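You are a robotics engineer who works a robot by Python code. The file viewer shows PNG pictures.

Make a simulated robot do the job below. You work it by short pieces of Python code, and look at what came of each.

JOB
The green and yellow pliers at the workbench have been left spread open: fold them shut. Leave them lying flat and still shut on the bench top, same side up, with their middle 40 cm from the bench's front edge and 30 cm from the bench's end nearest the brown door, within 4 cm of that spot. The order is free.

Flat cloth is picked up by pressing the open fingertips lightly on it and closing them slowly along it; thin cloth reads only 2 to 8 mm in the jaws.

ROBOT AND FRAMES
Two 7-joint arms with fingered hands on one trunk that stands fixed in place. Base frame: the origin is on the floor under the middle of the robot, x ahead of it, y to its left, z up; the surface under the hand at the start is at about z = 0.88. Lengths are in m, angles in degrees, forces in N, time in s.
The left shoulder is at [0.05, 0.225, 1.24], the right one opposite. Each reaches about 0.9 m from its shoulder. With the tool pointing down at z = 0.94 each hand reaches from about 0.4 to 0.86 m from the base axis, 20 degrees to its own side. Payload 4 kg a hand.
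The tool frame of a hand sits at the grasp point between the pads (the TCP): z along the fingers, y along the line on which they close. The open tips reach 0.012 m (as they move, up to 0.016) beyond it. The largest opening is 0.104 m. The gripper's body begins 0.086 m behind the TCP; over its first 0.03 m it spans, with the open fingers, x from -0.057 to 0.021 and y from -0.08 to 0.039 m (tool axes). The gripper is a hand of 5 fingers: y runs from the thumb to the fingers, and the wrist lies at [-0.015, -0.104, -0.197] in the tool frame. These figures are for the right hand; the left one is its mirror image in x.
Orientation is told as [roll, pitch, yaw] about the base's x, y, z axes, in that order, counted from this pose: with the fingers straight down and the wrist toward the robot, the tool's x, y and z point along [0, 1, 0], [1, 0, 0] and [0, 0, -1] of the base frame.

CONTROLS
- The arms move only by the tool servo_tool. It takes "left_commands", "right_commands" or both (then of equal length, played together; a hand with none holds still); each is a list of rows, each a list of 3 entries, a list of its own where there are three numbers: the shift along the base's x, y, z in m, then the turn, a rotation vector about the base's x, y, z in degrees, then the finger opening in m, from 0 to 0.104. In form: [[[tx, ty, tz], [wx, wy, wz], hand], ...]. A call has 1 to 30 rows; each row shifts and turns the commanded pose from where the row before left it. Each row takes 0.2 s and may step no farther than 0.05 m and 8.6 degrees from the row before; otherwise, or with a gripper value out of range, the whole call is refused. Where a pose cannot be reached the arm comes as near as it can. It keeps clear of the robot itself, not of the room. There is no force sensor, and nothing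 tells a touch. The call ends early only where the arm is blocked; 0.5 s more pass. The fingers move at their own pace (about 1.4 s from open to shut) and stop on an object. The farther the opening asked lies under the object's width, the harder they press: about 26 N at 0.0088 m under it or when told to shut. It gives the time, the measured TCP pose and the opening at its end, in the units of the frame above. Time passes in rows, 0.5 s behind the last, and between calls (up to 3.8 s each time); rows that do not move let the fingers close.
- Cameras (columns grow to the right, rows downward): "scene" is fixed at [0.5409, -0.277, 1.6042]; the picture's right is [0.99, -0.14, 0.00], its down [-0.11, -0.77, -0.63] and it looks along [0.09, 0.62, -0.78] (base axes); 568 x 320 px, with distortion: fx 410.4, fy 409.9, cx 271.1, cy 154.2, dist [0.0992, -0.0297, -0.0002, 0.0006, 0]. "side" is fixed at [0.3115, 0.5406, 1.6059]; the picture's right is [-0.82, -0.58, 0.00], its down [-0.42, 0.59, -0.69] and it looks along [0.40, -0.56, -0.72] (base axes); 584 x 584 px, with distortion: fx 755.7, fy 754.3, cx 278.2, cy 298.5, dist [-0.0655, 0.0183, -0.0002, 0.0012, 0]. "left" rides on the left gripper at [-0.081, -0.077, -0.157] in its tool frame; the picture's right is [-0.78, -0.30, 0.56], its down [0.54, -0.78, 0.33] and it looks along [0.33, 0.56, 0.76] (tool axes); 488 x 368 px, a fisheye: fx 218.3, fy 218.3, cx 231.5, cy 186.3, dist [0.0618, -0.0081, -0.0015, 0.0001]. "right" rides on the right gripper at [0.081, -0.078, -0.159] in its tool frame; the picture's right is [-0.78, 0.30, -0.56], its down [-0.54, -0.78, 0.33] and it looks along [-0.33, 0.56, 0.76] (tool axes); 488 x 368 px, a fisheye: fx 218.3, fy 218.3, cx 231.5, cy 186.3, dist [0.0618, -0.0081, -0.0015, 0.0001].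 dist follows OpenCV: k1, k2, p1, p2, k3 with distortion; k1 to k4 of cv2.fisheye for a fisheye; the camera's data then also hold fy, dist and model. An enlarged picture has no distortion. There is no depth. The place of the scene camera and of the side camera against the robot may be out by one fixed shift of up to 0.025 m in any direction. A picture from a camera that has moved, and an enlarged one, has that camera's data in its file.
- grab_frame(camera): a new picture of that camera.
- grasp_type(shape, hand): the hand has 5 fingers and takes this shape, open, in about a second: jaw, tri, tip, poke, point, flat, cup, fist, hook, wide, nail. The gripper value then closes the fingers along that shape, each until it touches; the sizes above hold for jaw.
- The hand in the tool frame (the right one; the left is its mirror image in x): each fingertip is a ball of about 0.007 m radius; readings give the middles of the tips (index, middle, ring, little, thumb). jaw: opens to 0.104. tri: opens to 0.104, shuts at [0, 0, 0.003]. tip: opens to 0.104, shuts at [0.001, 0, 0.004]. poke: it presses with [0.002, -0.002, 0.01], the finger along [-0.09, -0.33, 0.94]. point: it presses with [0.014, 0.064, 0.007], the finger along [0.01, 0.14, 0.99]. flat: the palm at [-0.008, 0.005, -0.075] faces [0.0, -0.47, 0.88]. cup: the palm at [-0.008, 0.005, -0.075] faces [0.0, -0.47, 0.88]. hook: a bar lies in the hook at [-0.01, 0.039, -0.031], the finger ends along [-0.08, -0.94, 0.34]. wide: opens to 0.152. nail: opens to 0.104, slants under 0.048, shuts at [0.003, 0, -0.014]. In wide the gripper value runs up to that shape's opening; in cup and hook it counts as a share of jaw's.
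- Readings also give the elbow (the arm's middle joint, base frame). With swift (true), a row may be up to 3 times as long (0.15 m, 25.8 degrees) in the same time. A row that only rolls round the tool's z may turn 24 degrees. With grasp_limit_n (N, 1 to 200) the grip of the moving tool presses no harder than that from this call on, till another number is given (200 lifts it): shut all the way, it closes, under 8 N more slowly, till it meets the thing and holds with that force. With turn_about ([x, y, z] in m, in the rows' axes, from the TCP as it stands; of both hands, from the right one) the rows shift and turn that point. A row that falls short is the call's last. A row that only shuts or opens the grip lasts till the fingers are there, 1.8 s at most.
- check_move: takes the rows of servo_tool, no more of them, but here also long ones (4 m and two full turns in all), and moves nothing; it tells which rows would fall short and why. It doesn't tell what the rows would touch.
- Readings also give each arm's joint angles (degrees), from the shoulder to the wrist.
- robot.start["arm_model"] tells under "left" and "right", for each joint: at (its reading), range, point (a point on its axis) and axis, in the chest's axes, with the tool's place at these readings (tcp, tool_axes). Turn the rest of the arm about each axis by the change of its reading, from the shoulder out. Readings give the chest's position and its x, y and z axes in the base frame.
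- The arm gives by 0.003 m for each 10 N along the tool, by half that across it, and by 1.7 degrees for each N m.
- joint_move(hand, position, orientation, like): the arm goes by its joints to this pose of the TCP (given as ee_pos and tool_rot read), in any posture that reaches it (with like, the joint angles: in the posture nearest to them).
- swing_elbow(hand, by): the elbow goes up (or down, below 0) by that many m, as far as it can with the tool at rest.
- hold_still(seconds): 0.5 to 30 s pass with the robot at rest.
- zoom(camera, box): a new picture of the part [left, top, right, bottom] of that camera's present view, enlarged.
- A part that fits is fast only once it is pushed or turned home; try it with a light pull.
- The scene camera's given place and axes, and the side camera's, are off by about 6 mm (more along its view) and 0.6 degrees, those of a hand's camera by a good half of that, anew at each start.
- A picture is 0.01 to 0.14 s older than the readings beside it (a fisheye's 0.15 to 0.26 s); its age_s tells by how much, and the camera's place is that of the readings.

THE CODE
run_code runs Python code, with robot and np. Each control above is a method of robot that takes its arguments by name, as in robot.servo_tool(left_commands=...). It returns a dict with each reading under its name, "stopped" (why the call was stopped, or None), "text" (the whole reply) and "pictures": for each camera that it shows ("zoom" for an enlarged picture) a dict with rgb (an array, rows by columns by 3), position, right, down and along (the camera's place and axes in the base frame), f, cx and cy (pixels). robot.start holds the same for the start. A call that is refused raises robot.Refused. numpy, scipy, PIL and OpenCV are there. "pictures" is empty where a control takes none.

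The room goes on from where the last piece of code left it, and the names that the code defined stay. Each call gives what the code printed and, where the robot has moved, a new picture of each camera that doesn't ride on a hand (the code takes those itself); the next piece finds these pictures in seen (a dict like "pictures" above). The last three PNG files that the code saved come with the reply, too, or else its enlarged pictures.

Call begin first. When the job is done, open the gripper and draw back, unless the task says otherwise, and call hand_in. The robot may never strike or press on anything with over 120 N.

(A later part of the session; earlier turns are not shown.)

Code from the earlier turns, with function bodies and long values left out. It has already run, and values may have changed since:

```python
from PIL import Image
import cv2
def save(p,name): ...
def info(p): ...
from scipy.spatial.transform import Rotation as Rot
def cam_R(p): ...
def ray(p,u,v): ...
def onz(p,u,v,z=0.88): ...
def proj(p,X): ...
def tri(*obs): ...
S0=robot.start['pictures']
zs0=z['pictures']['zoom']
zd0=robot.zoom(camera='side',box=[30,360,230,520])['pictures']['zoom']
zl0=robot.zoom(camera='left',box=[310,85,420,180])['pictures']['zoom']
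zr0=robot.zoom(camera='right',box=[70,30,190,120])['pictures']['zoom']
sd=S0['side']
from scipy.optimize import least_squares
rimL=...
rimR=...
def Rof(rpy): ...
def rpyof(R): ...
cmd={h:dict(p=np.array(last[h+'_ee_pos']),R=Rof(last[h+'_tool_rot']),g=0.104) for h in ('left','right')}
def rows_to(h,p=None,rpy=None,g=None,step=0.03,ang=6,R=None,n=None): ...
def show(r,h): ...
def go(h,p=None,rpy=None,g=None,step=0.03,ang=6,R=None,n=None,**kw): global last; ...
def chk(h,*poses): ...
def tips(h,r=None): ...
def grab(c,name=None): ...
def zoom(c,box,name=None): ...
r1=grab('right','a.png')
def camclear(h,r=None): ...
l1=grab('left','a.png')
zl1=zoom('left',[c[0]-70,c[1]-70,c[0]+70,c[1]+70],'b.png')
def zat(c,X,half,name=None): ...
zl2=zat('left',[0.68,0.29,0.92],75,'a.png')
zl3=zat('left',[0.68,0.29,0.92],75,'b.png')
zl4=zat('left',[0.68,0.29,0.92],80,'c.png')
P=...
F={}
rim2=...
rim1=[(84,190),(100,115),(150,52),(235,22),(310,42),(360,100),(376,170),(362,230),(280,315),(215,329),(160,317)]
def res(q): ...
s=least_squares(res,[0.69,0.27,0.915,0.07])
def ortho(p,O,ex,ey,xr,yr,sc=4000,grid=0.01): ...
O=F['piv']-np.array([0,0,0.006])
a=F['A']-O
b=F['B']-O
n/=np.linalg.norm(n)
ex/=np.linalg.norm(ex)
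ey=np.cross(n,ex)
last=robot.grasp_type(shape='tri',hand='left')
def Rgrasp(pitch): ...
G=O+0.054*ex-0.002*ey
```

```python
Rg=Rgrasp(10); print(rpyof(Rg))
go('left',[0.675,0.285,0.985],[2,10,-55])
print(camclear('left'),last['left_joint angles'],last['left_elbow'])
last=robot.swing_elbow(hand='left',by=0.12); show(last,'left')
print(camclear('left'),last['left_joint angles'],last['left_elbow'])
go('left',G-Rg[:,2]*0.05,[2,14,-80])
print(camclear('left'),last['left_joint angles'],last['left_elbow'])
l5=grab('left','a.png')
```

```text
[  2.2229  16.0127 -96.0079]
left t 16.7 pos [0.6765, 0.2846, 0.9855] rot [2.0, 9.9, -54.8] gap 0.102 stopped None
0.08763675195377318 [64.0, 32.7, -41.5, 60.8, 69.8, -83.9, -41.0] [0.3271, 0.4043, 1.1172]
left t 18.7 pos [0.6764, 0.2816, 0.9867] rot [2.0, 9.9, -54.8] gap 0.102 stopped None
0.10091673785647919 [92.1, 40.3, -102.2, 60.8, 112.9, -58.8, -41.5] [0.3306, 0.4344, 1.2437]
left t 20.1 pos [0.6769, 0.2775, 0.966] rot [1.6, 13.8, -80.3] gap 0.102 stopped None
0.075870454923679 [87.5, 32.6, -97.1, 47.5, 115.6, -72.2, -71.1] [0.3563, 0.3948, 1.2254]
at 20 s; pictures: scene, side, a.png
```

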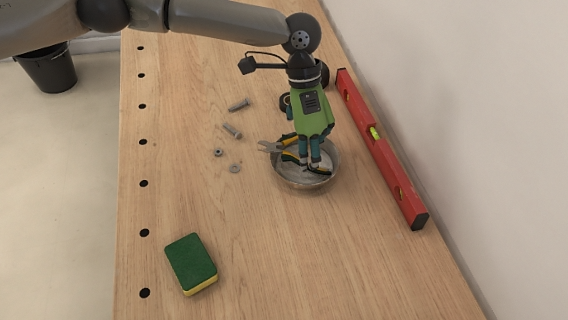

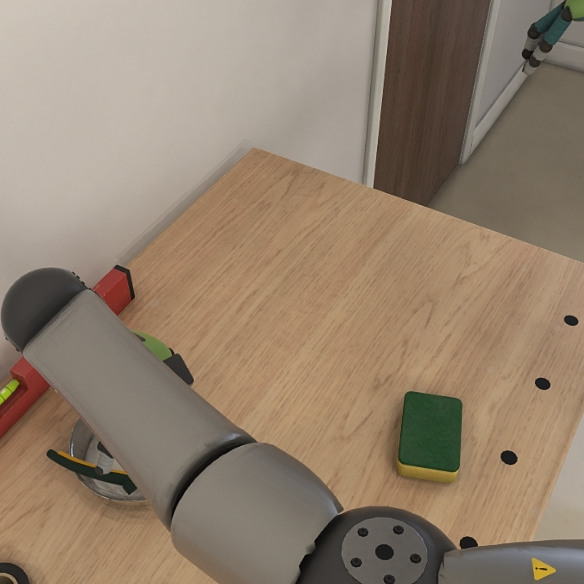

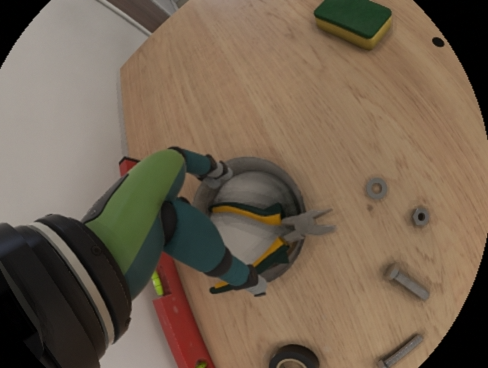

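```python
go('left',G-Rg[:,2]*0.035,R=Rg)
print(camclear('left'),last['left_joint angles'],last['left_elbow'])
go('right',[0.58,0.03,1.0],[0,0,35],step=0.04)
def overlay(p,pts,name,rad=0.007):
    im=np.asarray(p['rgb']).astype(np.uint8).copy()
    for X in pts:
        q=proj(p,X)[0]; r=int(p['f']*rad/np.linalg.norm(np.array(X)-np.array(p['position'])))
        cv2.circle(im,(int(q[0]),int(q[1])),max(r,2),(255,0,0),1)
    Image.fromarray(im).save(name)
def look(X,hl=70,hr=45,hs=45):
    T=list(tips('left')[[0,1,4]])
    a=zat('left',X,hl);overlay(a,T,'a.png')
    b=zat('right',X,hr);overlay(b,T,'b.png')
    c=zat('scene',X,hs);overlay(c,T,'c.png')
    return a,b,c
v1=look(G+[0,0,0.01]); print(tips('left'))
```

```text
left t 21.2 pos [0.6789, 0.2831, 0.95] rot [2.3, 15.7, -95.8] gap 0.102 stopped None
0.06551374424172506 [86.3, 28.2, -98.0, 39.8, 116.9, -78.0, -89.4] [0.3687, 0.3735, 1.218]
right t 23.8 pos [0.5752, 0.0318, 0.9987] rot [-0.2, 0.2, 34.9] gap 0.1039 stopped None
[[0.6656 0.2276 0.9316]
 [0.6819 0.2248 0.9302]
 [0.7001 0.2711 1.0068]
 [0.7108 0.2688 1.0134]
 [0.6835 0.3386 0.9645]]
at 24 s; pictures: scene, side, a.png, b.png, c.png
```

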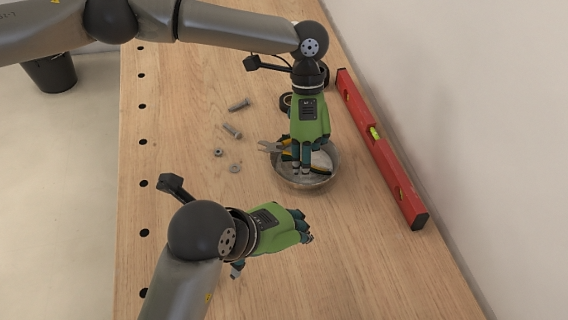

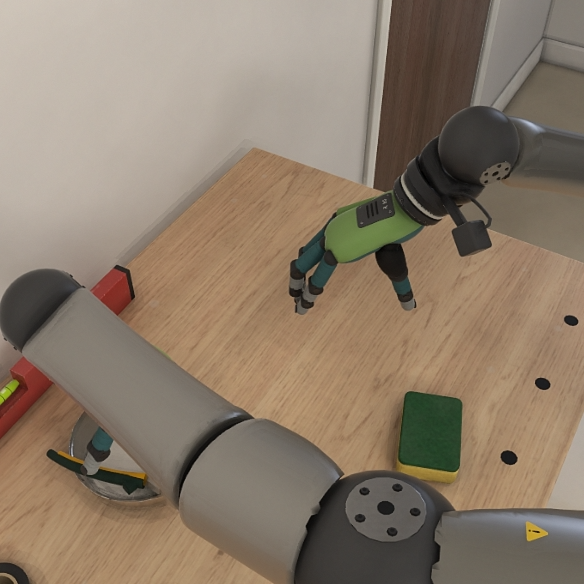

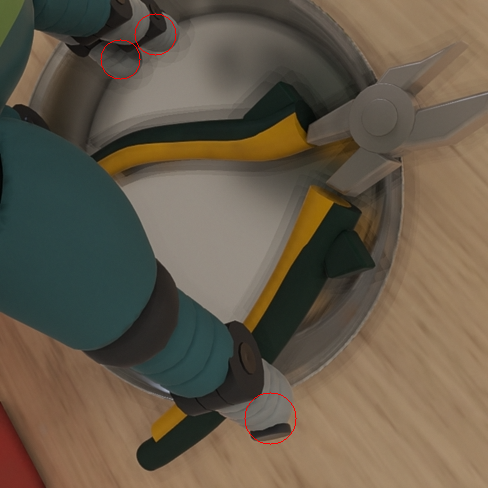

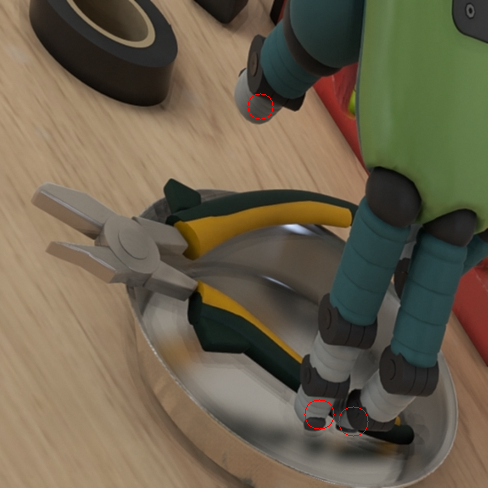

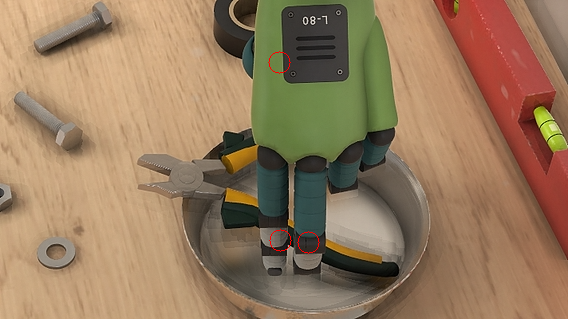

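```python
a,b,c=v1
for k,o in {'piv':[(a,379,117),(b,130,242)],'gA':[(a,374,266),(b,170,180)],'gB':[(a,283,82),(b,205,349)],'jA':[(a,487,95),(b,38,188)],'jB':[(a,464,44),(b,50,243)],
 'yAc':[(a,329,197),(b,185,238)],'thumb':[(a,268,413),(b,258,104)],'index':[(a,154,35),(b,315,410)],'valleyB':[(a,243,120),(b,250,354)],'valleyA':[(a,328,277),(b,203,205)]}.items():
    X,e=tri(*o); print(k,X,e,'plane',np.array([ex,ey,n])@(X-O))
T=G+np.array(last['left_fingertips'])[[0,1,4]]@Rg.T
print(T,(T-O)@np.array([ex,ey,n]).T)
overlay(a,T,'a.png');overlay(b,T,'b.png')
Image.fromarray(ortho(a,O,ex,ey,(-0.05,0.16),(-0.1,0.08))).save('c.png')
```

```text
piv [0.6214 0.2949 0.9376] [0.0028, 0.0028] plane [-0.0079  0.0012  0.0135]
gA [0.6473 0.324  0.9402] [0.001, 0.001] plane [0.0155 0.0323 0.0104]
gB [0.6408 0.2659 0.9211] [0.0025, 0.0025] plane [ 0.0154 -0.0292  0.0081]
jA [0.5962 0.3073 0.9418] [0.0038, 0.0038] plane [-0.0342  0.0117  0.0113]
jB [0.5934 0.2927 0.9352] [0.0027, 0.0027] plane [-0.0351 -0.0044  0.0089]
yAc [0.6466 0.3034 0.9348] [0.0024, 0.0024] plane [0.0168 0.0111 0.011 ]
thumb [0.6819 0.3373 0.9663] [0.0005, 0.0005] plane [0.0454 0.0557 0.035 ]
index [0.6646 0.2286 0.933 ] [0.001, 0.001] plane [ 0.0399 -0.0591  0.0326]
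valleyB [0.6603 0.2661 0.9191] [0.0015, 0.0015] plane [ 0.0349 -0.0275  0.0082]
valleyA [0.6607 0.32   0.9356] [0.0014, 0.0014] plane [0.0296 0.0286 0.0086]
[[0.6678 0.238  0.8972]
 [0.6841 0.2351 0.8957]
 [0.6865 0.3488 0.9303]] [[ 0.0471 -0.0597 -0.0039]
 [ 0.0635 -0.0612 -0.0027]
 [ 0.0539  0.0572 -0.0021]]
at 24 s; pictures: a.png, b.png, c.png
```

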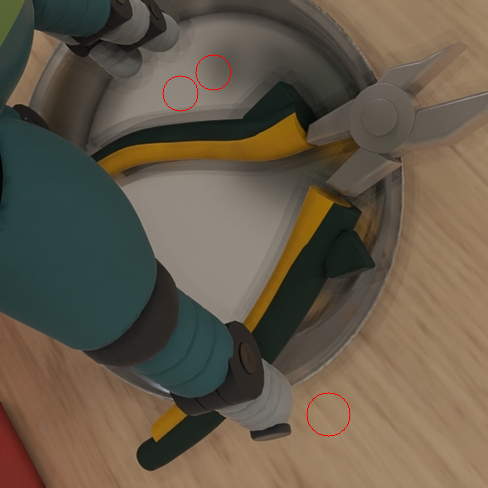

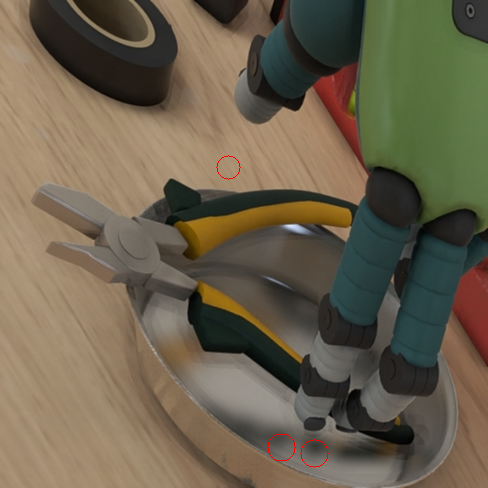

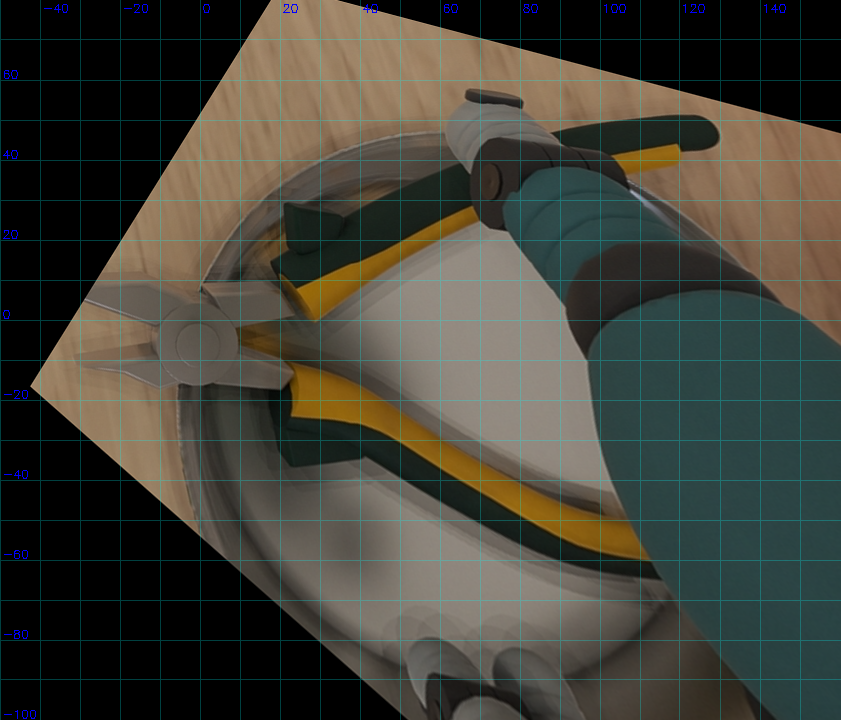

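```python
L0=S0['left'];Rr0=S0['right']
views={'zl0':(zl0,'L','p0'),'L0':(L0,'L','p0'),'zl1':(zl1,'L','p1'),'l1':(l1,'L','p1'),'zl2':(zl2,'L','p2'),'zl3':(zl3,'L','p3'),'zl4':(zl4,'L','p4'),'l5':(l5,'L','p5'),'a':(a,'L','p6'),
'zr0':(zr0,'R','q0'),'R0':(Rr0,'R','q0'),'r1':(r1,'R','q1'),'b':(b,'R','q2'),'zs0':(zs0,'S',None),'c':(c,'S',None),'sc':(seen['scene'],'S',None),'zd0':(zd0,'D',None),'sd':(sd,'D',None)}
OB={'A':[('zl0',44,223),('zl2',17,220),('zr0',333,178),('zs0',381,69),('zd0',58,329),('a',149,457)],
'B':[('zl0',226,192),('zl1',170,98),('zl2',174,107),('zl3',293,54),('zl4',196,37),('zr0',409,339),('zs0',391,224),('zd0',293,199),('b',406,435),('c',392,269)],
'piv':[('zl0',167,352),('zl1',329,260),('zl2',300,325),('zl3',293,298),('zl4',272,301),('zr0',177,243),('a',379,117),('b',130,242),('zs0',183,130)],
'jA':[('zl1',397,324),('zl2',351,407),('zl3',305,383),('zl4',307,402)],
'jB':[('zl1',413,280),('zl2',391,381),('zl3',338,359),('zl4',344,371),('a',464,44)],
'gA':[('zl1',248,314),('zl2',182,336),('zl3',227,292),('zl4',175,291),('a',374,266)],
'washer':[('l1',373,258),('L0',377,208),('zr0',20,370),('l5',376,188),('zs0',53,207),('c',56,252)],
'nut':[('l1',387,300),('L0',355,232),('l5',421,217),('R0',26,98),('sc',218,152)],
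'corner':[('r1',231,108),('sd',253,148),('l1',251,35),('l5',121,69)],
'h1':[('r1',44,246),('sd',571,320)],
'h3':[('R0',59,319),('sd',509,457),('sc',145,293),('l5',438,42)],
'h5':[('L0',403,319),('sc',143,183)],'h6':[('L0',334,331),('sc',143,141)],'h7':[('L0',271,336),('sc',142,106)],'h8':[('L0',221,335),('sc',141,75)],
'index':[('a',154,35),('b',315,410),('c',274,262)],'thumb':[('a',268,413),('b',258,104)]}
names=list(OB); poses=sorted({v[2] for v in views.values() if v[2]}); cams=['L','R','S','D']
def corr(p,m,w=np.zeros(6)):
    q=dict(p);Rc=cam_R(p).T
    Rn=Rot.from_rotvec(w[3:]).as_matrix()@Rc@Rot.from_rotvec(m[3:]).as_matrix()
    q['position']=np.array(p['position'])+Rc@m[:3]+w[:3]; q['right'],q['down'],q['along']=Rn.T
    return q
X0=np.array([tri(*[(views[v][0],u,w) for v,u,w in OB[k]])[0] for k in names])
T6=tips('left')
def unpack(x):
    X=x[:3*len(names)].reshape(-1,3);i=3*len(names)
    M=dict(zip(cams,x[i:i+24].reshape(4,6)));i+=24
    W=dict(zip(poses,x[i:-1].reshape(-1,6)));return X,M,W,x[-1]
def resb(x):
    X,M,W,zb=unpack(x);r=[]
    V={k:corr(p,M[cm],W[ps] if ps else np.zeros(6)) for k,(p,cm,ps) in views.items()}
    for k,Xk in zip(names,X):
        for v,u,w in OB[k]:
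            sg=1.0 if 'model' in V[v] and V[v]['model'] in('fisheye','radial') else (2 if k in('piv','washer') else 4)
            r+=list((proj(V[v],Xk)[0]-[u,w])/sg)
        if k[0]=='h' or k=='corner': r.append((Xk[2]-zb)/0.0005)
        if k=='washer': r.append((Xk[2]-zb-0.002)/0.001)
        if k=='index': r+=list((Xk-T6[0]-W['p6'][:3])/0.0015)
        if k=='thumb': r+=list((Xk-T6[4]-W['p6'][:3])/0.0015)
    for cm in 'LR': r+=list(M[cm][:3]/0.003)+list(M[cm][3:]/np.radians(0.35))
    for cm in 'SD': r+=list(M[cm][:3]/0.015)+list(M[cm][3:]/np.radians(0.6))
    for w in W.values(): r+=list(w[:3]/0.0012)+list(w[3:]/np.radians(0.15))
    r.append((zb-0.88)/0.01)
    return np.array(r)
x0=np.r_[X0.ravel(),np.zeros(24+6*len(poses)),0.88]
s=least_squares(resb,x0,loss='soft_l1',x_scale=0.003)
X,M,W,zb=unpack(s.x);F=dict(zip(names,X))
print('cost',s.cost,len(s.fun),np.abs(s.fun).max(),'bench z',zb)
for k in names: print(k,F[k])
for k in M: print(k,M[k][:3],np.degrees(M[k][3:]))
for k in W: print(k,W[k][:3],np.degrees(W[k][3:]))
```

```text
cost 124.79915319926403 245 54.730028268427304 bench z 0.8792972086710609
A [0.7562 0.338  0.9226]
B [0.7408 0.2353 0.8982]
piv [0.6228 0.2953 0.9347]
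jA [0.5948 0.3091 0.9365]
jB [0.5931 0.2926 0.9319]
gA [0.6502 0.3272 0.9318]
washer [0.5399 0.2867 0.882 ]
nut [0.5056 0.3346 0.8863]
corner [ 0.9486 -0.2801  0.8792]
h1 [ 0.3785 -0.2056  0.8793]
h3 [0.3619 0.0355 0.8792]
h5 [0.3432 0.274  0.8793]
h6 [0.336  0.3938 0.8793]
h7 [0.3264 0.5148 0.8793]
h8 [0.3175 0.635  0.8793]
index [0.6661 0.2267 0.9314]
thumb [0.6857 0.3402 0.9631]
L [-0.0013  0.0014 -0.0112] [ 0.3005  0.0889 -0.3405]
R [0.0014 0.001  0.0014] [ 0.0305  0.1097 -0.0556]
S [ 0.0022 -0.0106  0.0034] [ 0.0202  0.0558 -0.2279]
D [-0.0015  0.0113 -0.003 ] [ 0.2858 -0.0939  0.3918]
p0 [ 0.0001  0.0002 -0.0002] [ 0.0176 -0.0053  0.0164]
p1 [0.0004 0.0024 0.0004] [ 0.098  -0.0335 -0.6203]
p2 [-0.0001  0.0001  0.0002] [ 0.0103 -0.0065  0.0066]
p3 [-0.0009 -0.0001 -0.0004] [-0.0257  0.0492  0.0384]
p4 [-0.0012 -0.0004  0.    ] [-0.0247  0.05    0.0182]
p5 [ 0.0006 -0.0006  0.0009] [-0.1792 -0.0153  0.2199]
p6 [ 0.0002 -0.0003 -0.0009] [-0.0123  0.0618 -0.0374]
q0 [-0.     -0.0002 -0.0001] [-0.0293 -0.0005  0.0034]
q1 [0.0001 0.0004 0.0001] [ 0.0485 -0.0186  0.0354]
q2 [ 0.0003 -0.0005 -0.0001] [-0.0319 -0.0144 -0.0343]
at 24 s; pictures: none, as the robot has not moved
```

```python
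def report(x):
    X,M,W,zb=unpack(x)
    V={k:corr(p,M[cm],W[ps] if ps else np.zeros(6)) for k,(p,cm,ps) in views.items()}
    for k,Xk in zip(names,X):
        print(k,Xk,[(v,np.round(proj(V[v],Xk)[0]-[u,w],1).tolist()) for v,u,w in OB[k]])
    for k in M: print(k,M[k][:3],np.degrees(M[k][3:]))
    print('zb',zb)
    return V
V=report(s.x)
OB['corner']=[('r1',231,108),('sd',253,148),('l1',251,35)]
s=least_squares(resb,s.x,loss='soft_l1',x_scale=0.003);print(s.cost)
V=report(s.x)
X,M,W,zb=unpack(s.x);F=dict(zip(names,X))
```

```text
A [0.7562 0.338  0.9226] [('zl0', [-0.6, -0.4]), ('zl2', [-1.7, -1.0]), ('zr0', [-1.3, 0.1]), ('zs0', [0.3, 0.6]), ('zd0', [0.3, -0.2]), ('a', [0.7, -0.5])]
B [0.7408 0.2353 0.8982] [('zl0', [-3.6, 2.9]), ('zl1', [1.7, -3.1]), ('zl2', [-1.1, 0.2]), ('zl3', [-2.2, -0.2]), ('zl4', [-1.3, -1.8]), ('zr0', [-0.7, -2.0]), ('zs0', [-2.0, -0.5]), ('zd0', [1.1, -0.6]), ('b', [0.2, 3.5]), ('c', [0.3, 0.3])]
piv [0.6228 0.2953 0.9347] [('zl0', [-0.0, -0.3]), ('zl1', [0.2, 0.2]), ('zl2', [0.1, -0.6]), ('zl3', [0.8, 0.8]), ('zl4', [0.2, 0.2]), ('zr0', [0.1, -0.2]), ('a', [0.6, 0.2]), ('b', [1.3, 0.4]), ('zs0', [0.1, -1.1])]
jA [0.5948 0.3091 0.9365] [('zl1', [-3.4, -1.3]), ('zl2', [0.5, 3.9]), ('zl3', [0.4, -0.2]), ('zl4', [1.0, -0.4])]
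jB [0.5931 0.2926 0.9319] [('zl1', [-0.6, 1.4]), ('zl2', [-0.0, -0.3]), ('zl3', [0.3, -1.2]), ('zl4', [1.2, 1.6]), ('a', [-1.0, 0.3])]
gA [0.6502 0.3272 0.9318] [('zl1', [-2.7, -0.9]), ('zl2', [0.1, 0.3]), ('zl3', [1.0, 1.0]), ('zl4', [0.7, 0.1]), ('a', [0.3, 0.0])]
washer [0.5399 0.2867 0.882 ] [('l1', [0.1, 0.8]), ('L0', [0.5, -0.0]), ('zr0', [0.6, 0.7]), ('l5', [0.5, 0.7]), ('zs0', [0.0, 0.1]), ('c', [0.3, 0.9])]
nut [0.5056 0.3346 0.8863] [('l1', [-0.4, 1.1]), ('L0', [0.7, -0.1]), ('l5', [-0.3, -0.3]), ('R0', [-0.3, -0.1]), ('sc', [-0.2, 0.1])]
corner [ 0.9486 -0.2801  0.8792] [('r1', [-0.3, -0.5]), ('sd', [-0.2, -0.2]), ('l1', [2.7, -1.7]), ('l5', [-0.5, 0.2])]
h1 [ 0.3785 -0.2056  0.8793] [('r1', [-0.1, -0.2]), ('sd', [0.1, -0.2])]
h3 [0.3619 0.0355 0.8792] [('R0', [-0.2, 0.1]), ('sd', [-0.2, 0.5]), ('sc', [-0.3, -0.7]), ('l5', [-54.7, -43.9])]
h5 [0.3432 0.274  0.8793] [('L0', [-0.3, 0.0]), ('sc', [0.1, 0.5])]
h6 [0.336  0.3938 0.8793] [('L0', [-0.4, 0.0]), ('sc', [0.1, 0.8])]
h7 [0.3264 0.5148 0.8793] [('L0', [0.1, -0.1]), ('sc', [-0.1, -0.2])]
h8 [0.3175 0.635  0.8793] [('L0', [0.2, -0.0]), ('sc', [-0.0, -0.3])]
index [0.6661 0.2267 0.9314] [('a', [2.7, 0.4]), ('b', [-0.8, 0.8]), ('c', [2.1, -1.2])]
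thumb [0.6857 0.3402 0.9631] [('a', [-2.2, -7.5]), ('b', [-3.4, -4.1])]
L [-0.0013  0.0014 -0.0112] [ 0.3005  0.0889 -0.3405]
R [0.0014 0.001  0.0014] [ 0.0305  0.1097 -0.0556]
S [ 0.0022 -0.0106  0.0034] [ 0.0202  0.0558 -0.2279]
D [-0.0015  0.0113 -0.003 ] [ 0.2858 -0.0939  0.3918]
zb 0.8792972086710609
124.26888368082436
A [0.7563 0.3379 0.9225] [('zl0', [-0.8, -0.4]), ('zl2', [-1.8, -0.9]), ('zr0', [-1.4, 0.4]), ('zs0', [0.3, 0.6]), ('zd0', [0.5, -0.6]), ('a', [0.8, -0.2])]
B [0.7408 0.2352 0.8982] [('zl0', [-3.9, 2.7]), ('zl1', [1.6, -3.3]), ('zl2', [-1.3, 0.1]), ('zl3', [-2.5, -0.3]), ('zl4', [-1.5, -1.8]), ('zr0', [-0.8, -1.8]), ('zs0', [-2.0, -0.5]), ('zd0', [1.5, -0.5]), ('b', [0.1, 3.7]), ('c', [0.3, 0.3])]
piv [0.6229 0.2953 0.9347] [('zl0', [-0.1, -0.4]), ('zl1', [0.2, 0.2]), ('zl2', [0.2, -0.6]), ('zl3', [0.8, 0.9]), ('zl4', [0.2, 0.2]), ('zr0', [0.2, -0.1]), ('a', [0.6, 0.3]), ('b', [1.3, 0.4]), ('zs0', [0.1, -1.1])]
jA [0.5949 0.3091 0.9365] [('zl1', [-3.5, -1.2]), ('zl2', [0.5, 3.8]), ('zl3', [0.4, -0.2]), ('zl4', [1.0, -0.5])]
jB [0.5932 0.2927 0.9319] [('zl1', [-0.6, 1.5]), ('zl2', [-0.0, -0.4]), ('zl3', [0.4, -1.1]), ('zl4', [1.2, 1.5]), ('a', [-1.0, 0.3])]
gA [0.6504 0.3271 0.9317] [('zl1', [-2.8, -0.9]), ('zl2', [0.2, 0.3]), ('zl3', [1.1, 1.0]), ('zl4', [0.7, 0.1]), ('a', [0.3, 0.1])]
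washer [0.54   0.2866 0.8822] [('l1', [0.2, 0.8]), ('L0', [0.5, -0.1]), ('zr0', [0.5, 0.6]), ('l5', [0.4, 0.7]), ('zs0', [0.0, 0.1]), ('c', [0.3, 0.9])]
nut [0.5057 0.3347 0.8864] [('l1', [-0.4, 1.1]), ('L0', [0.7, -0.1]), ('l5', [-0.3, -0.3]), ('R0', [-0.3, -0.1]), ('sc', [-0.2, 0.2])]
corner [ 0.9504 -0.2803  0.8795] [('r1', [-0.1, -0.7]), ('sd', [-0.4, -0.2]), ('l1', [2.1, -1.9])]
h1 [ 0.3791 -0.2057  0.8795] [('r1', [-0.1, -0.2]), ('sd', [0.2, -0.2])]
h3 [0.3621 0.0356 0.8795] [('R0', [-0.2, 0.1]), ('sd', [-0.2, 0.6]), ('sc', [-0.2, -0.6]), ('l5', [-55.5, -44.4])]
h5 [0.3433 0.2742 0.8796] [('L0', [-0.3, 0.0]), ('sc', [0.1, 0.5])]
h6 [0.3363 0.394  0.8796] [('L0', [-0.4, 0.0]), ('sc', [0.1, 0.8])]
h7 [0.3268 0.5149 0.8796] [('L0', [0.1, -0.1]), ('sc', [-0.1, -0.2])]
h8 [0.318  0.6349 0.8796] [('L0', [0.2, 0.0]), ('sc', [-0.0, -0.3])]
index [0.6662 0.2267 0.9314] [('a', [2.4, 0.5]), ('b', [-1.0, 0.8]), ('c', [2.1, -1.3])]
thumb [0.6857 0.3401 0.9632] [('a', [-2.1, -6.9]), ('b', [-3.3, -4.1])]
L [-0.0015  0.0012 -0.0108] [ 0.2879  0.1607 -0.2673]
R [0.0014 0.001  0.0015] [ 0.0423  0.1307 -0.047 ]
S [ 0.0022 -0.0104  0.0037] [ 0.0335  0.0599 -0.1939]
D [ 0.0002  0.0124 -0.0032] [ 0.3653 -0.2128  0.3682]
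zb 0.879561845512793
at 24 s; pictures: none, as the robot has not moved
```

```python
OB['h3']=OB['h3'][:3]
s=least_squares(resb,s.x,loss='soft_l1',x_scale=0.003);print(s.cost)
X,M,W,zb=unpack(s.x);F=dict(zip(names,X))
V={k:corr(p,M[cm],W[ps] if ps else np.zeros(6)) for k,(p,cm,ps) in views.items()}
CM={'left':M['L'],'right':M['R'],'scene':M['S'],'side':M['D']}
print(CM,zb)
def res(q):
    r=[]
    for p,pts in ((V['zl0'],rimL),(V['zr0'],rimR),(V['zl2'],rim2),(V['zl1'],rim1)):
        for u,v in pts:
            X=onz(p,u,v,q[2]); r.append(np.hypot(X[0]-q[0],X[1]-q[1])-q[3])
    return r
sq=least_squares(res,[0.69,0.27,0.915,0.07]);print('dish',sq.x,np.abs(sq.fun).max()); dish=sq.x
O=F['piv']-0.0055*n
aa=F['A']-O;bb=F['B']-O
n=np.cross(bb,aa);n/=np.linalg.norm(n); ex=aa/np.linalg.norm(aa)+bb/np.linalg.norm(bb);ex/=np.linalg.norm(ex);ey=np.cross(n,ex)
print('O',O,'ex',ex,'ey',ey,'n',n)
PF=np.array([ex,ey,n])
for k in ('A','B','piv','jA','jB','gA'): print(k,PF@(F[k]-O))
for k,o in {'gA':[('a',374,266),('b',170,180)],'gB':[('a',283,82),('b',205,349)],'yAc':[('a',329,197),('b',185,238)],'valleyB':[('a',243,120),('b',250,354)],'valleyA':[('a',328,277),('b',203,205)]}.items():
    Xk,e=tri(*[(V[v],u,w) for v,u,w in o]); print(k,Xk,e,'plane',PF@(Xk-O))
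Image.fromarray(ortho(V['zl2'],O,ex,ey,(-0.05,0.16),(-0.1,0.08))).save('a.png')
Image.fromarray(ortho(V['a'],O,ex,ey,(-0.05,0.16),(-0.1,0.08))).save('b.png')
Image.fromarray(ortho(V['b'],O,ex,ey,(-0.05,0.16),(-0.1,0.08))).save('c.png')
```

```text
23.750203388322632
{'left': array([-0.0006,  0.0007, -0.0102,  0.0039,  0.0014,  0.0001]), 'right': array([ 0.0023,  0.001 ,  0.0017,  0.002 ,  0.0011, -0.0023]), 'scene': array([ 0.0021, -0.008 ,  0.0039,  0.0036,  0.0012, -0.0031]), 'side': array([-0.0005,  0.0112, -0.0023,  0.0058, -0.0031,  0.0041])} 0.8802845253806233
dish [0.6916 0.2687 0.9202 0.0747] 0.002021358567192197
O [0.6223 0.297  0.9296] ex [ 0.9853 -0.087  -0.1471] ey [0.1203 0.9643 0.2358] n [ 0.1214 -0.25    0.9606]
A [0.1288 0.0537 0.    ]
B [ 0.1263 -0.0527  0.    ]
piv [-0.0001 -0.0002  0.0055]
jA [-0.029   0.0101  0.0004]
jB [-0.0286 -0.0069 -0.0004]
gA [ 0.0247  0.0329 -0.0019]
gA [0.6504 0.3265 0.936 ] [0.0012, 0.0012] plane [0.0242 0.0333 0.0022]
gB [0.6423 0.2652 0.919 ] [0.0005, 0.0005] plane [ 0.024  -0.0308  0.0002]
yAc [0.6492 0.3046 0.9312] [0.0003, 0.0003] plane [0.0256 0.0109 0.0029]
valleyB [0.6625 0.2656 0.9168] [0.0001, 0.0001] plane [ 0.0442 -0.0285  0.0004]
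valleyA [0.6643 0.3223 0.9313] [0.0005, 0.0005] plane [0.0389 0.0299 0.0004]
at 24 s; pictures: a.png, b.png, c.png
```

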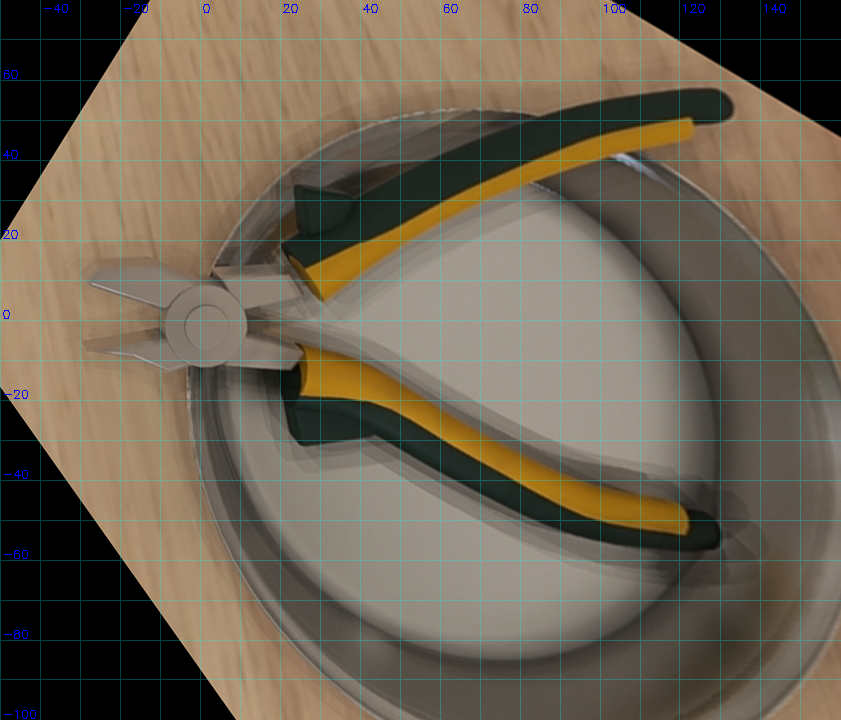

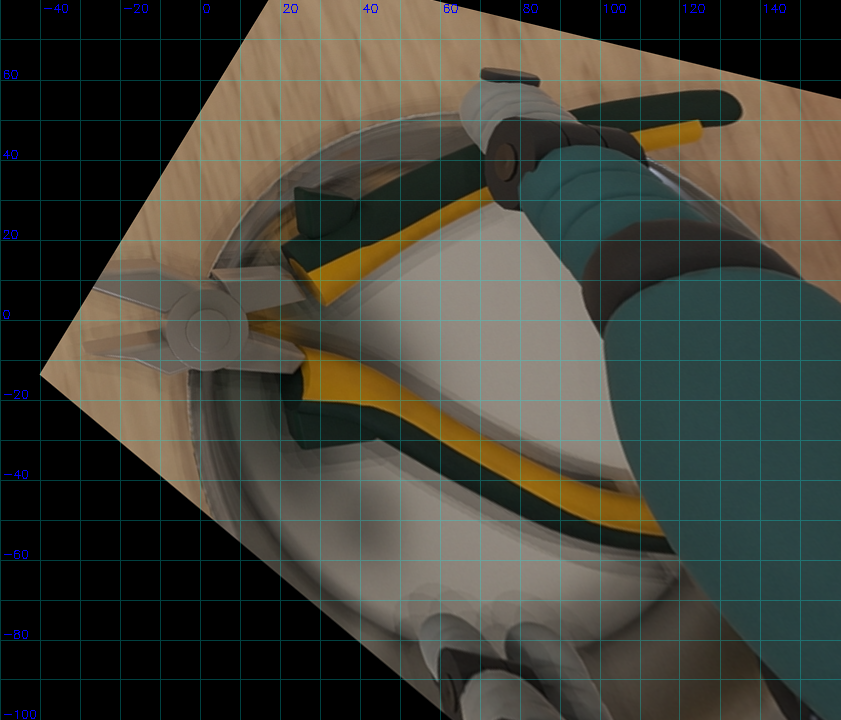

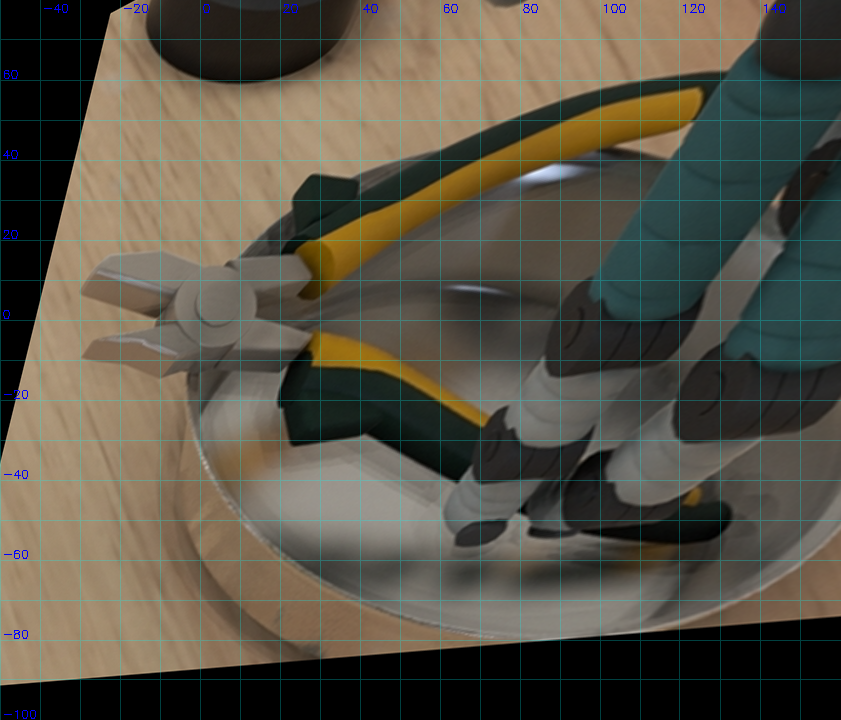

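```python
def cc(c,p): return corr(p,CM[c])
def look(X,hl=70,hr=45,hs=45,ov=False):
    T=list(tips('left')[[0,1,4]]) if ov else []
    a=cc('left',zat('left',X,hl));overlay(a,T,'a.png')
    b=cc('right',zat('right',X,hr));overlay(b,T,'b.png')
    c=cc('scene',zat('scene',X,hs));overlay(c,T,'c.png')
    return a,b,c
Rg=Rgrasp(9); G=O+0.055*ex+0.0005*n; print(G,rpyof(Rg))
chk('left',(G-Rg[:,2]*0.025,rpyof(Rg)),(G,rpyof(Rg)))
go('left',G-Rg[:,2]*0.025,R=Rg,step=0.01)
go('left',G,step=0.006)
print((tips('left')[[0,1,4]]-O)@PF.T, camclear('left'))
v2=look(G,ov=True)
```

```text
[0.6766 0.2921 0.922 ] [  0.2934  13.6367 -97.1134]
every row is in reach
left fingertips at the last pose, as now bent (base frame): [[0.663, 0.238, 0.907], [0.679, 0.235, 0.906], [0.701, 0.283, 0.979], [0.712, 0.281, 0.986], [0.685, 0.35, 0.936]]
left t 24.4 pos [0.676, 0.2855, 0.9485] rot [0.5, 13.6, -97.0] gap 0.102 stopped None
left t 25.8 pos [0.6778, 0.2923, 0.9233] rot [0.5, 13.8, -97.0] gap 0.102 stopped None
[[ 0.0491 -0.057  -0.0021]
 [ 0.0656 -0.0585 -0.0011]
 [ 0.0557  0.0599 -0.0001]] 0.062306767168467204
at 26 s; pictures: scene, side, a.png, b.png, c.png
```

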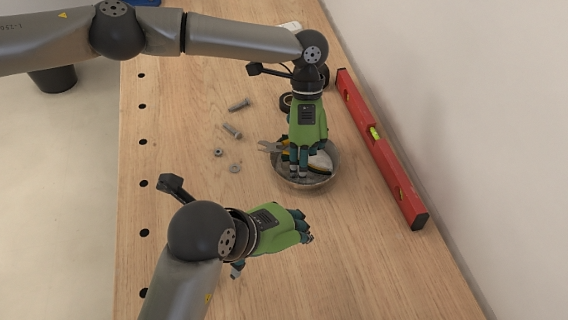

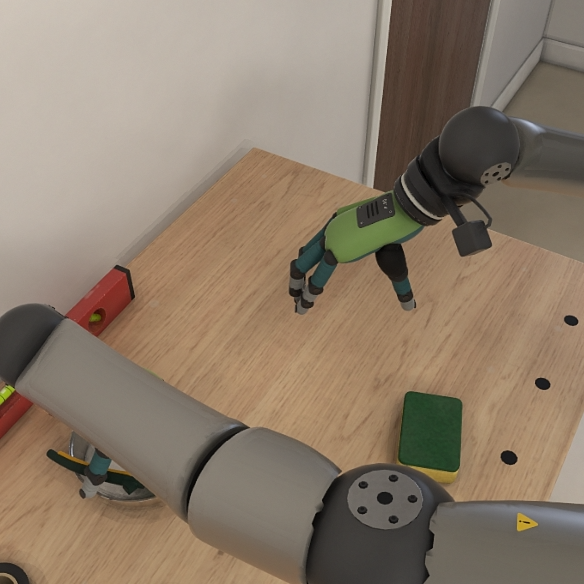

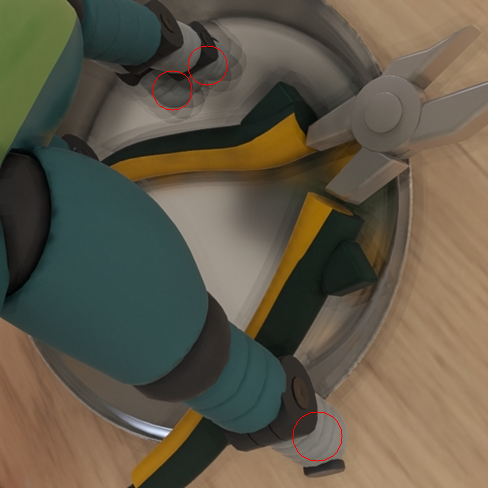

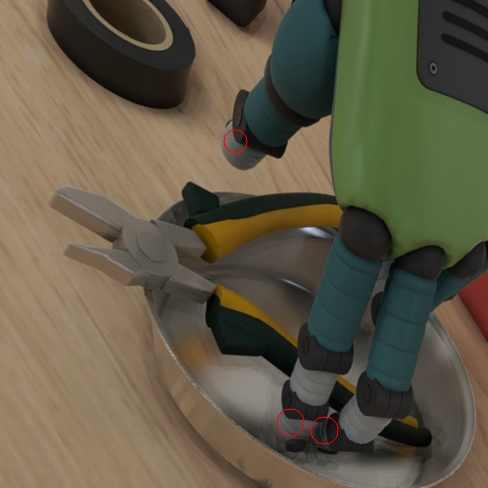

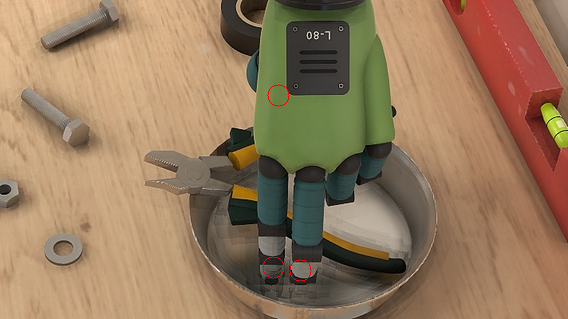

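```python
def grip(h,g,n=4,**kw):
    global last
    g0=cmd[h]['g']
    rows=[[[0,0,0],[0,0,0],float(g0+(g-g0)*(i+1)/n)] for i in range(n)]
    last=robot.servo_tool(**{h+'_commands':rows},**kw); cmd[h]['g']=g; show(last,h); print(last[h+'_fingertips']); return last
grip('left',0.070,n=4,grasp_limit_n=18)
print((tips('left')[[0,1,4]]-O)@PF.T)
v3=look(G)
```

```text
left t 29.1 pos [0.6776, 0.292, 0.9236] rot [0.5, 13.8, -97.0] gap 0.0399 stopped None
[[-0.0075, 0.0251, 0.0039], [0.009, 0.0266, 0.0022], [0.0239, -0.0066, -0.0616], [0.0362, -0.0077, -0.0674], [-0.0005, -0.0231, 0.0024]]
[[ 0.0491 -0.0247 -0.0029]
 [ 0.0651 -0.0261  0.0014]
 [ 0.0556  0.0235 -0.0002]]
at 29 s; pictures: scene, side, a.png, b.png, c.png
```

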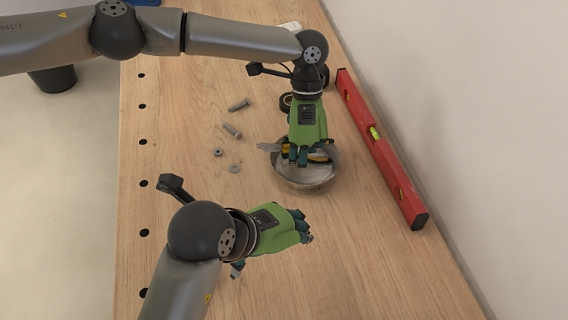

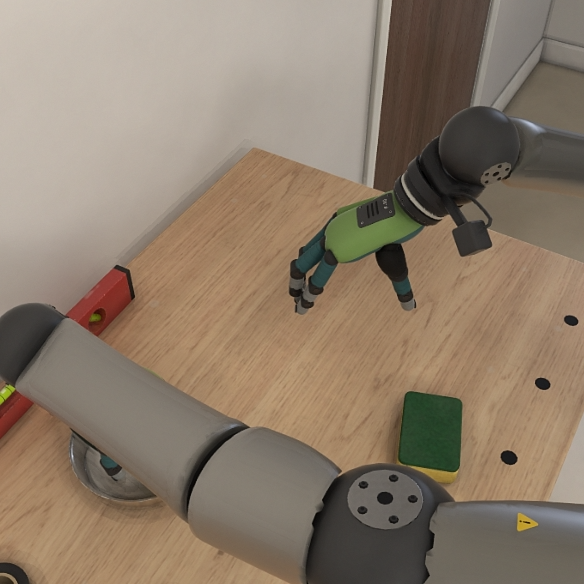

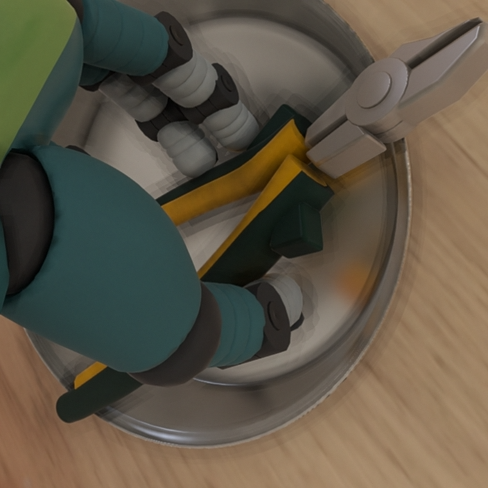

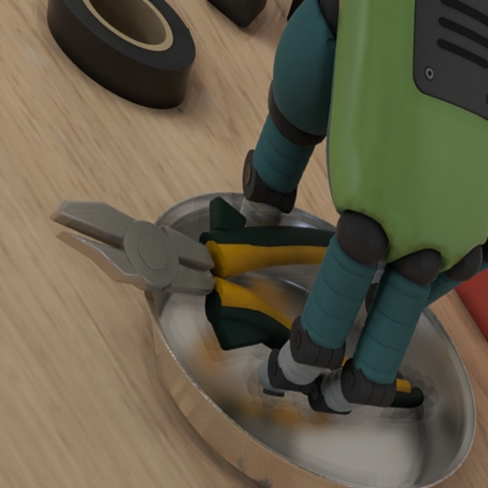

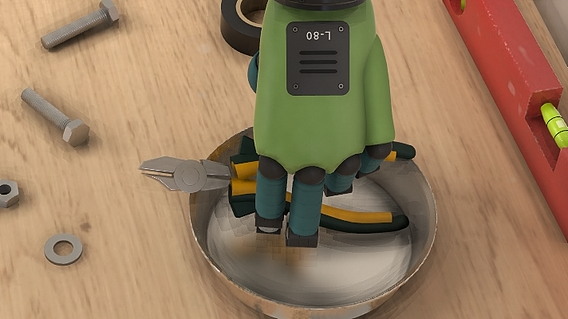

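```python
a,b,c=v3
print(last['text'])
Pp={}
for k,o in {'piv':[(a,373,89),(b,155,248),(c,188,176)],'A':[(a,68,408),(c,410,152)],'B':[(b,417,398),(c,402,221)],'gA':[(a,322,250),(b,217,198),(c,243,136)],'gB':[(a,285,105),(b,224,349),(c,237,216)],'j':[(a,481,22),(b,55,222),(c,139,168)]}.items():
    Pp[k],e=tri(*o); print(k,Pp[k],e,'tool',Rof(last['left_tool_rot']).T@(Pp[k]-last['left_ee_pos']))
print(tips('left'))
z1=cc('left',zat('left',G,42,'a.png'));z2=cc('right',zat('right',G,25,'b.png'));z3=cc('side',zat('side',G,60,'c.png'))
```

```text
t: 29.1
left_ee_pos: [0.6776, 0.292, 0.9236]
left_tool_rot: [0.5, 13.8, -97.0]
left_finger_gap: 0.0399
left_shape: tri
left_fingertips: [[-0.0075, 0.0251, 0.0039], [0.009, 0.0266, 0.0022], [0.0239, -0.0066, -0.0616], [0.0362, -0.0077, -0.0674], [-0.0005, -0.0231, 0.0024]]
left_joint angles: [82.8, 25.3, -96.0, 31.2, 117.9, -80.7, -95.5]
left_elbow: [0.369, 0.3581, 1.1956]
right_ee_pos: [0.5754, 0.0319, 0.9986]
right_tool_rot: [-0.2, 0.1, 34.8]
right_finger_gap: 0.1039
right_shape: jaw
right_fingertips: [[0.0057, 0.0579, 0.0025], [-0.011, 0.0584, 0.0041], [-0.029, 0.0595, 0.0001], [-0.0434, 0.0569, -0.0191], [0.0002, -0.0589, 0.0018]]
right_joint angles: [57.0, 15.0, -53.8, 95.5, 40.8, -82.2, 25.0]
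right_elbow: [0.3455, -0.2998, 1.0624]
left joints allow a turn about the tool's z of: [0.0, -210.0]
chest position: [0.0004, -0.0002, 1.2401]
chest axes: [[1.0, 0.0, 0.0], [0.0, 1.0, 0.0], [0.0, 0.0, 1.0]]
piv [0.6207 0.2899 0.937 ] [0.0007, 0.0018, 0.0018] tool [-0.0561  0.0056 -0.0157]
A [0.7606 0.3032 0.9238] [0.0008, 0.0008] tool [ 0.081  -0.0207  0.0056]
B [0.7479 0.2588 0.9029] [0.0053, 0.0053] tool [0.0737 0.0286 0.0149]
gA [0.6563 0.3145 0.9396] [0.0012, 0.0014, 0.0007] tool [-0.0238 -0.023  -0.011 ]
gB [0.6468 0.2702 0.9149] [0.0008, 0.0025, 0.0025] tool [-0.028   0.0268  0.0022]
j [0.5908 0.2957 0.9392] [0.0007, 0.002, 0.0023] tool [-0.0865  0.0029 -0.0175]
[[0.6673 0.2697 0.9138]
 [0.6835 0.2658 0.9152]
 [0.6998 0.2809 0.9852]
 [0.7119 0.2791 0.9912]
 [0.6799 0.3149 0.9268]]
at 29 s; pictures: a.png, b.png, c.png
```

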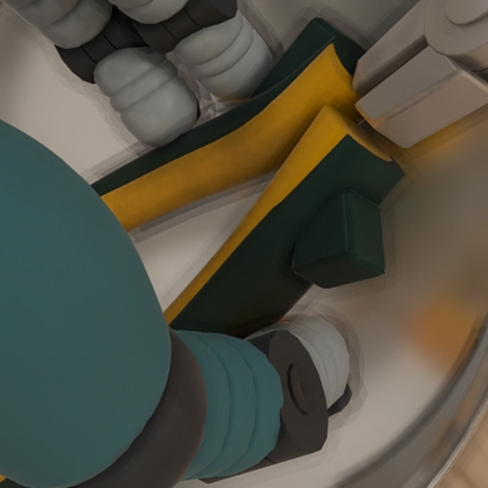

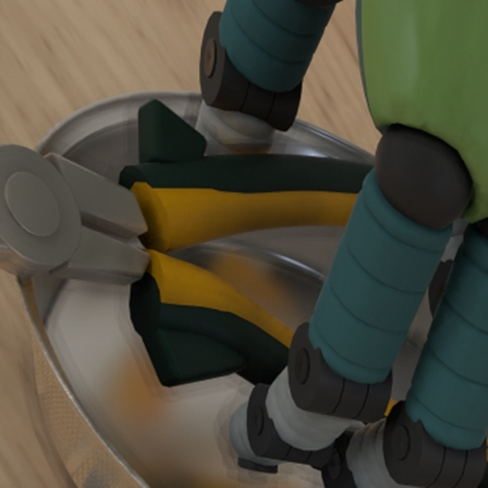

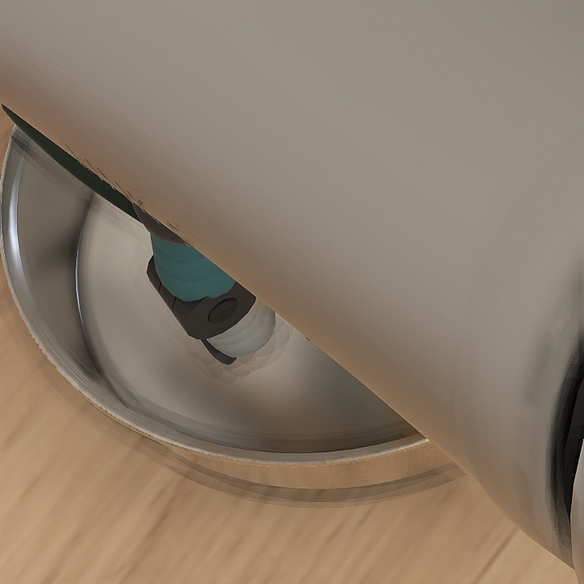

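```python
grip('left',0.0,n=1,grasp_limit_n=18)
go('left',G+[-0.002,0,0.015],step=0.004)
print(last['left_fingertips'])
v4=look(G+[0,0,0.015])
```

```text
left t 30.1 pos [0.6772, 0.2927, 0.9235] rot [0.5, 13.8, -97.0] gap 0.0199 stopped None
[[-0.0083, 0.0115, 0.0014], [0.0092, 0.011, 0.0006], [0.0244, -0.0053, -0.0653], [0.0363, -0.0051, -0.0705], [-0.0011, -0.0072, -0.0007]]
left t 31.4 pos [0.6754, 0.2921, 0.937] rot [0.5, 13.9, -97.0] gap 0.0091 stopped None
[[-0.0078, 0.0086, 0.0033], [0.0094, 0.0053, 0.0022], [0.0245, -0.0058, -0.0614], [0.0368, -0.0069, -0.0687], [-0.0015, -0.007, 0.0007]]
at 31 s; pictures: scene, side, a.png, b.png, c.png
```

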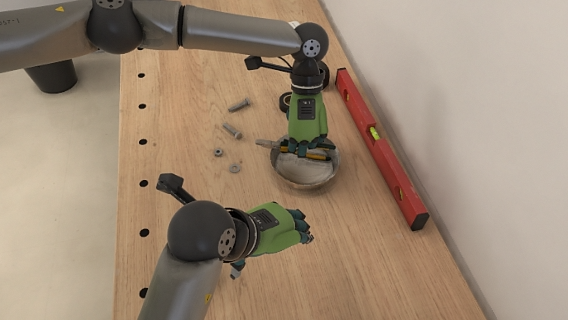

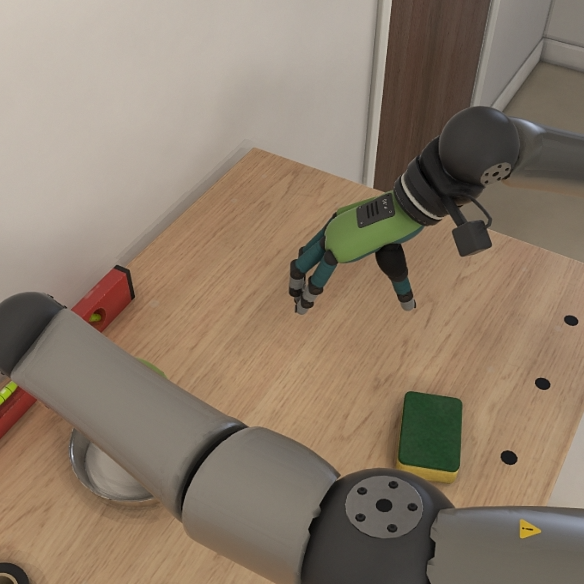

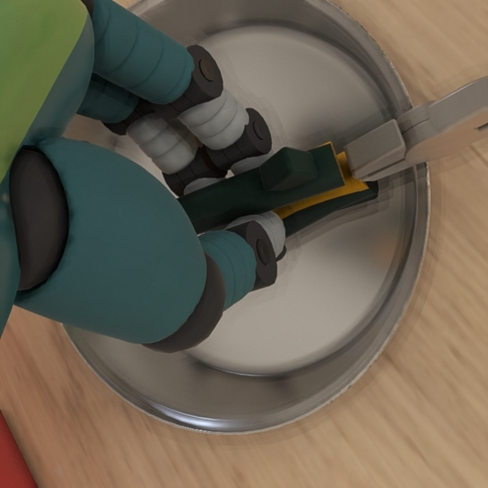

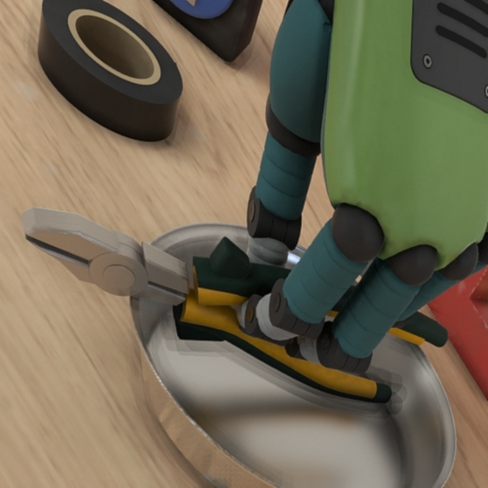

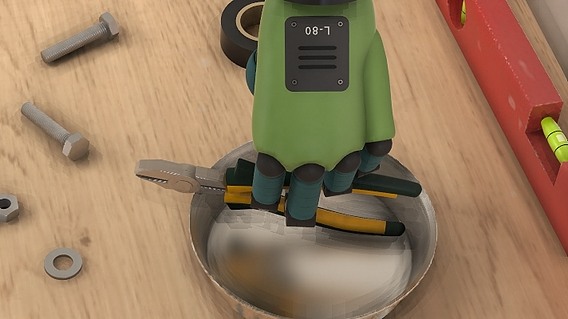

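```python
a,b,c=v4
Rt=Rof(last['left_tool_rot']);pt=np.array(last['left_ee_pos'])
Pp={}
for k,o in {'piv':[(b,115,274),(c,181,187)],'A':[(b,440,337),(c,415,189)],'B':[(b,384,394),(c,398,229)],'gA':[(a,281,153),(b,225,238),(c,243,160)],'j':[(b,26,225),(c,137,168)]}.items():
    Pp[k],e=tri(*o); print(k,Pp[k],e,'tool',Rt.T@(Pp[k]-pt))
print(tips('left'))
aa=Pp['A']-Pp['piv'];bb=Pp['B']-Pp['piv'];nn=np.cross(bb,aa);print(nn/np.linalg.norm(nn),np.linalg.norm(Pp['A']-Pp['B']))
Gc=pt
z1=cc('left',zat('left',Gc,45,'a.png'));z2=cc('right',zat('right',Gc,25,'b.png'));z3=cc('scene',zat('scene',Gc,25,'c.png'))
```

```text
piv [0.6162 0.2975 0.9305] [0.001, 0.001] tool [-0.0595  0.0034  0.0053]
A [0.7521 0.2661 0.9447] [0.0007, 0.0007] tool [ 0.0794  0.0141 -0.0108]
B [0.7482 0.2723 0.9   ] [0.0004, 0.0004] tool [0.0744 0.0193 0.034 ]
gA [0.6499 0.2902 0.9576] [0.0015, 0.0011, 0.0025] tool [-0.0249 -0.0001 -0.0214]
j [0.5917 0.314  0.9319] [0.0019, 0.0019] tool [-0.0858 -0.0099  0.0069]
[[0.6668 0.2856 0.9317]
 [0.6842 0.2864 0.9337]
 [0.6981 0.2801 0.9982]
 [0.7101 0.2779 1.0057]
 [0.6748 0.2992 0.938 ]]
[-0.2116 -0.9704 -0.1161] 0.04534427518682543
at 31 s; pictures: a.png, b.png, c.png
```

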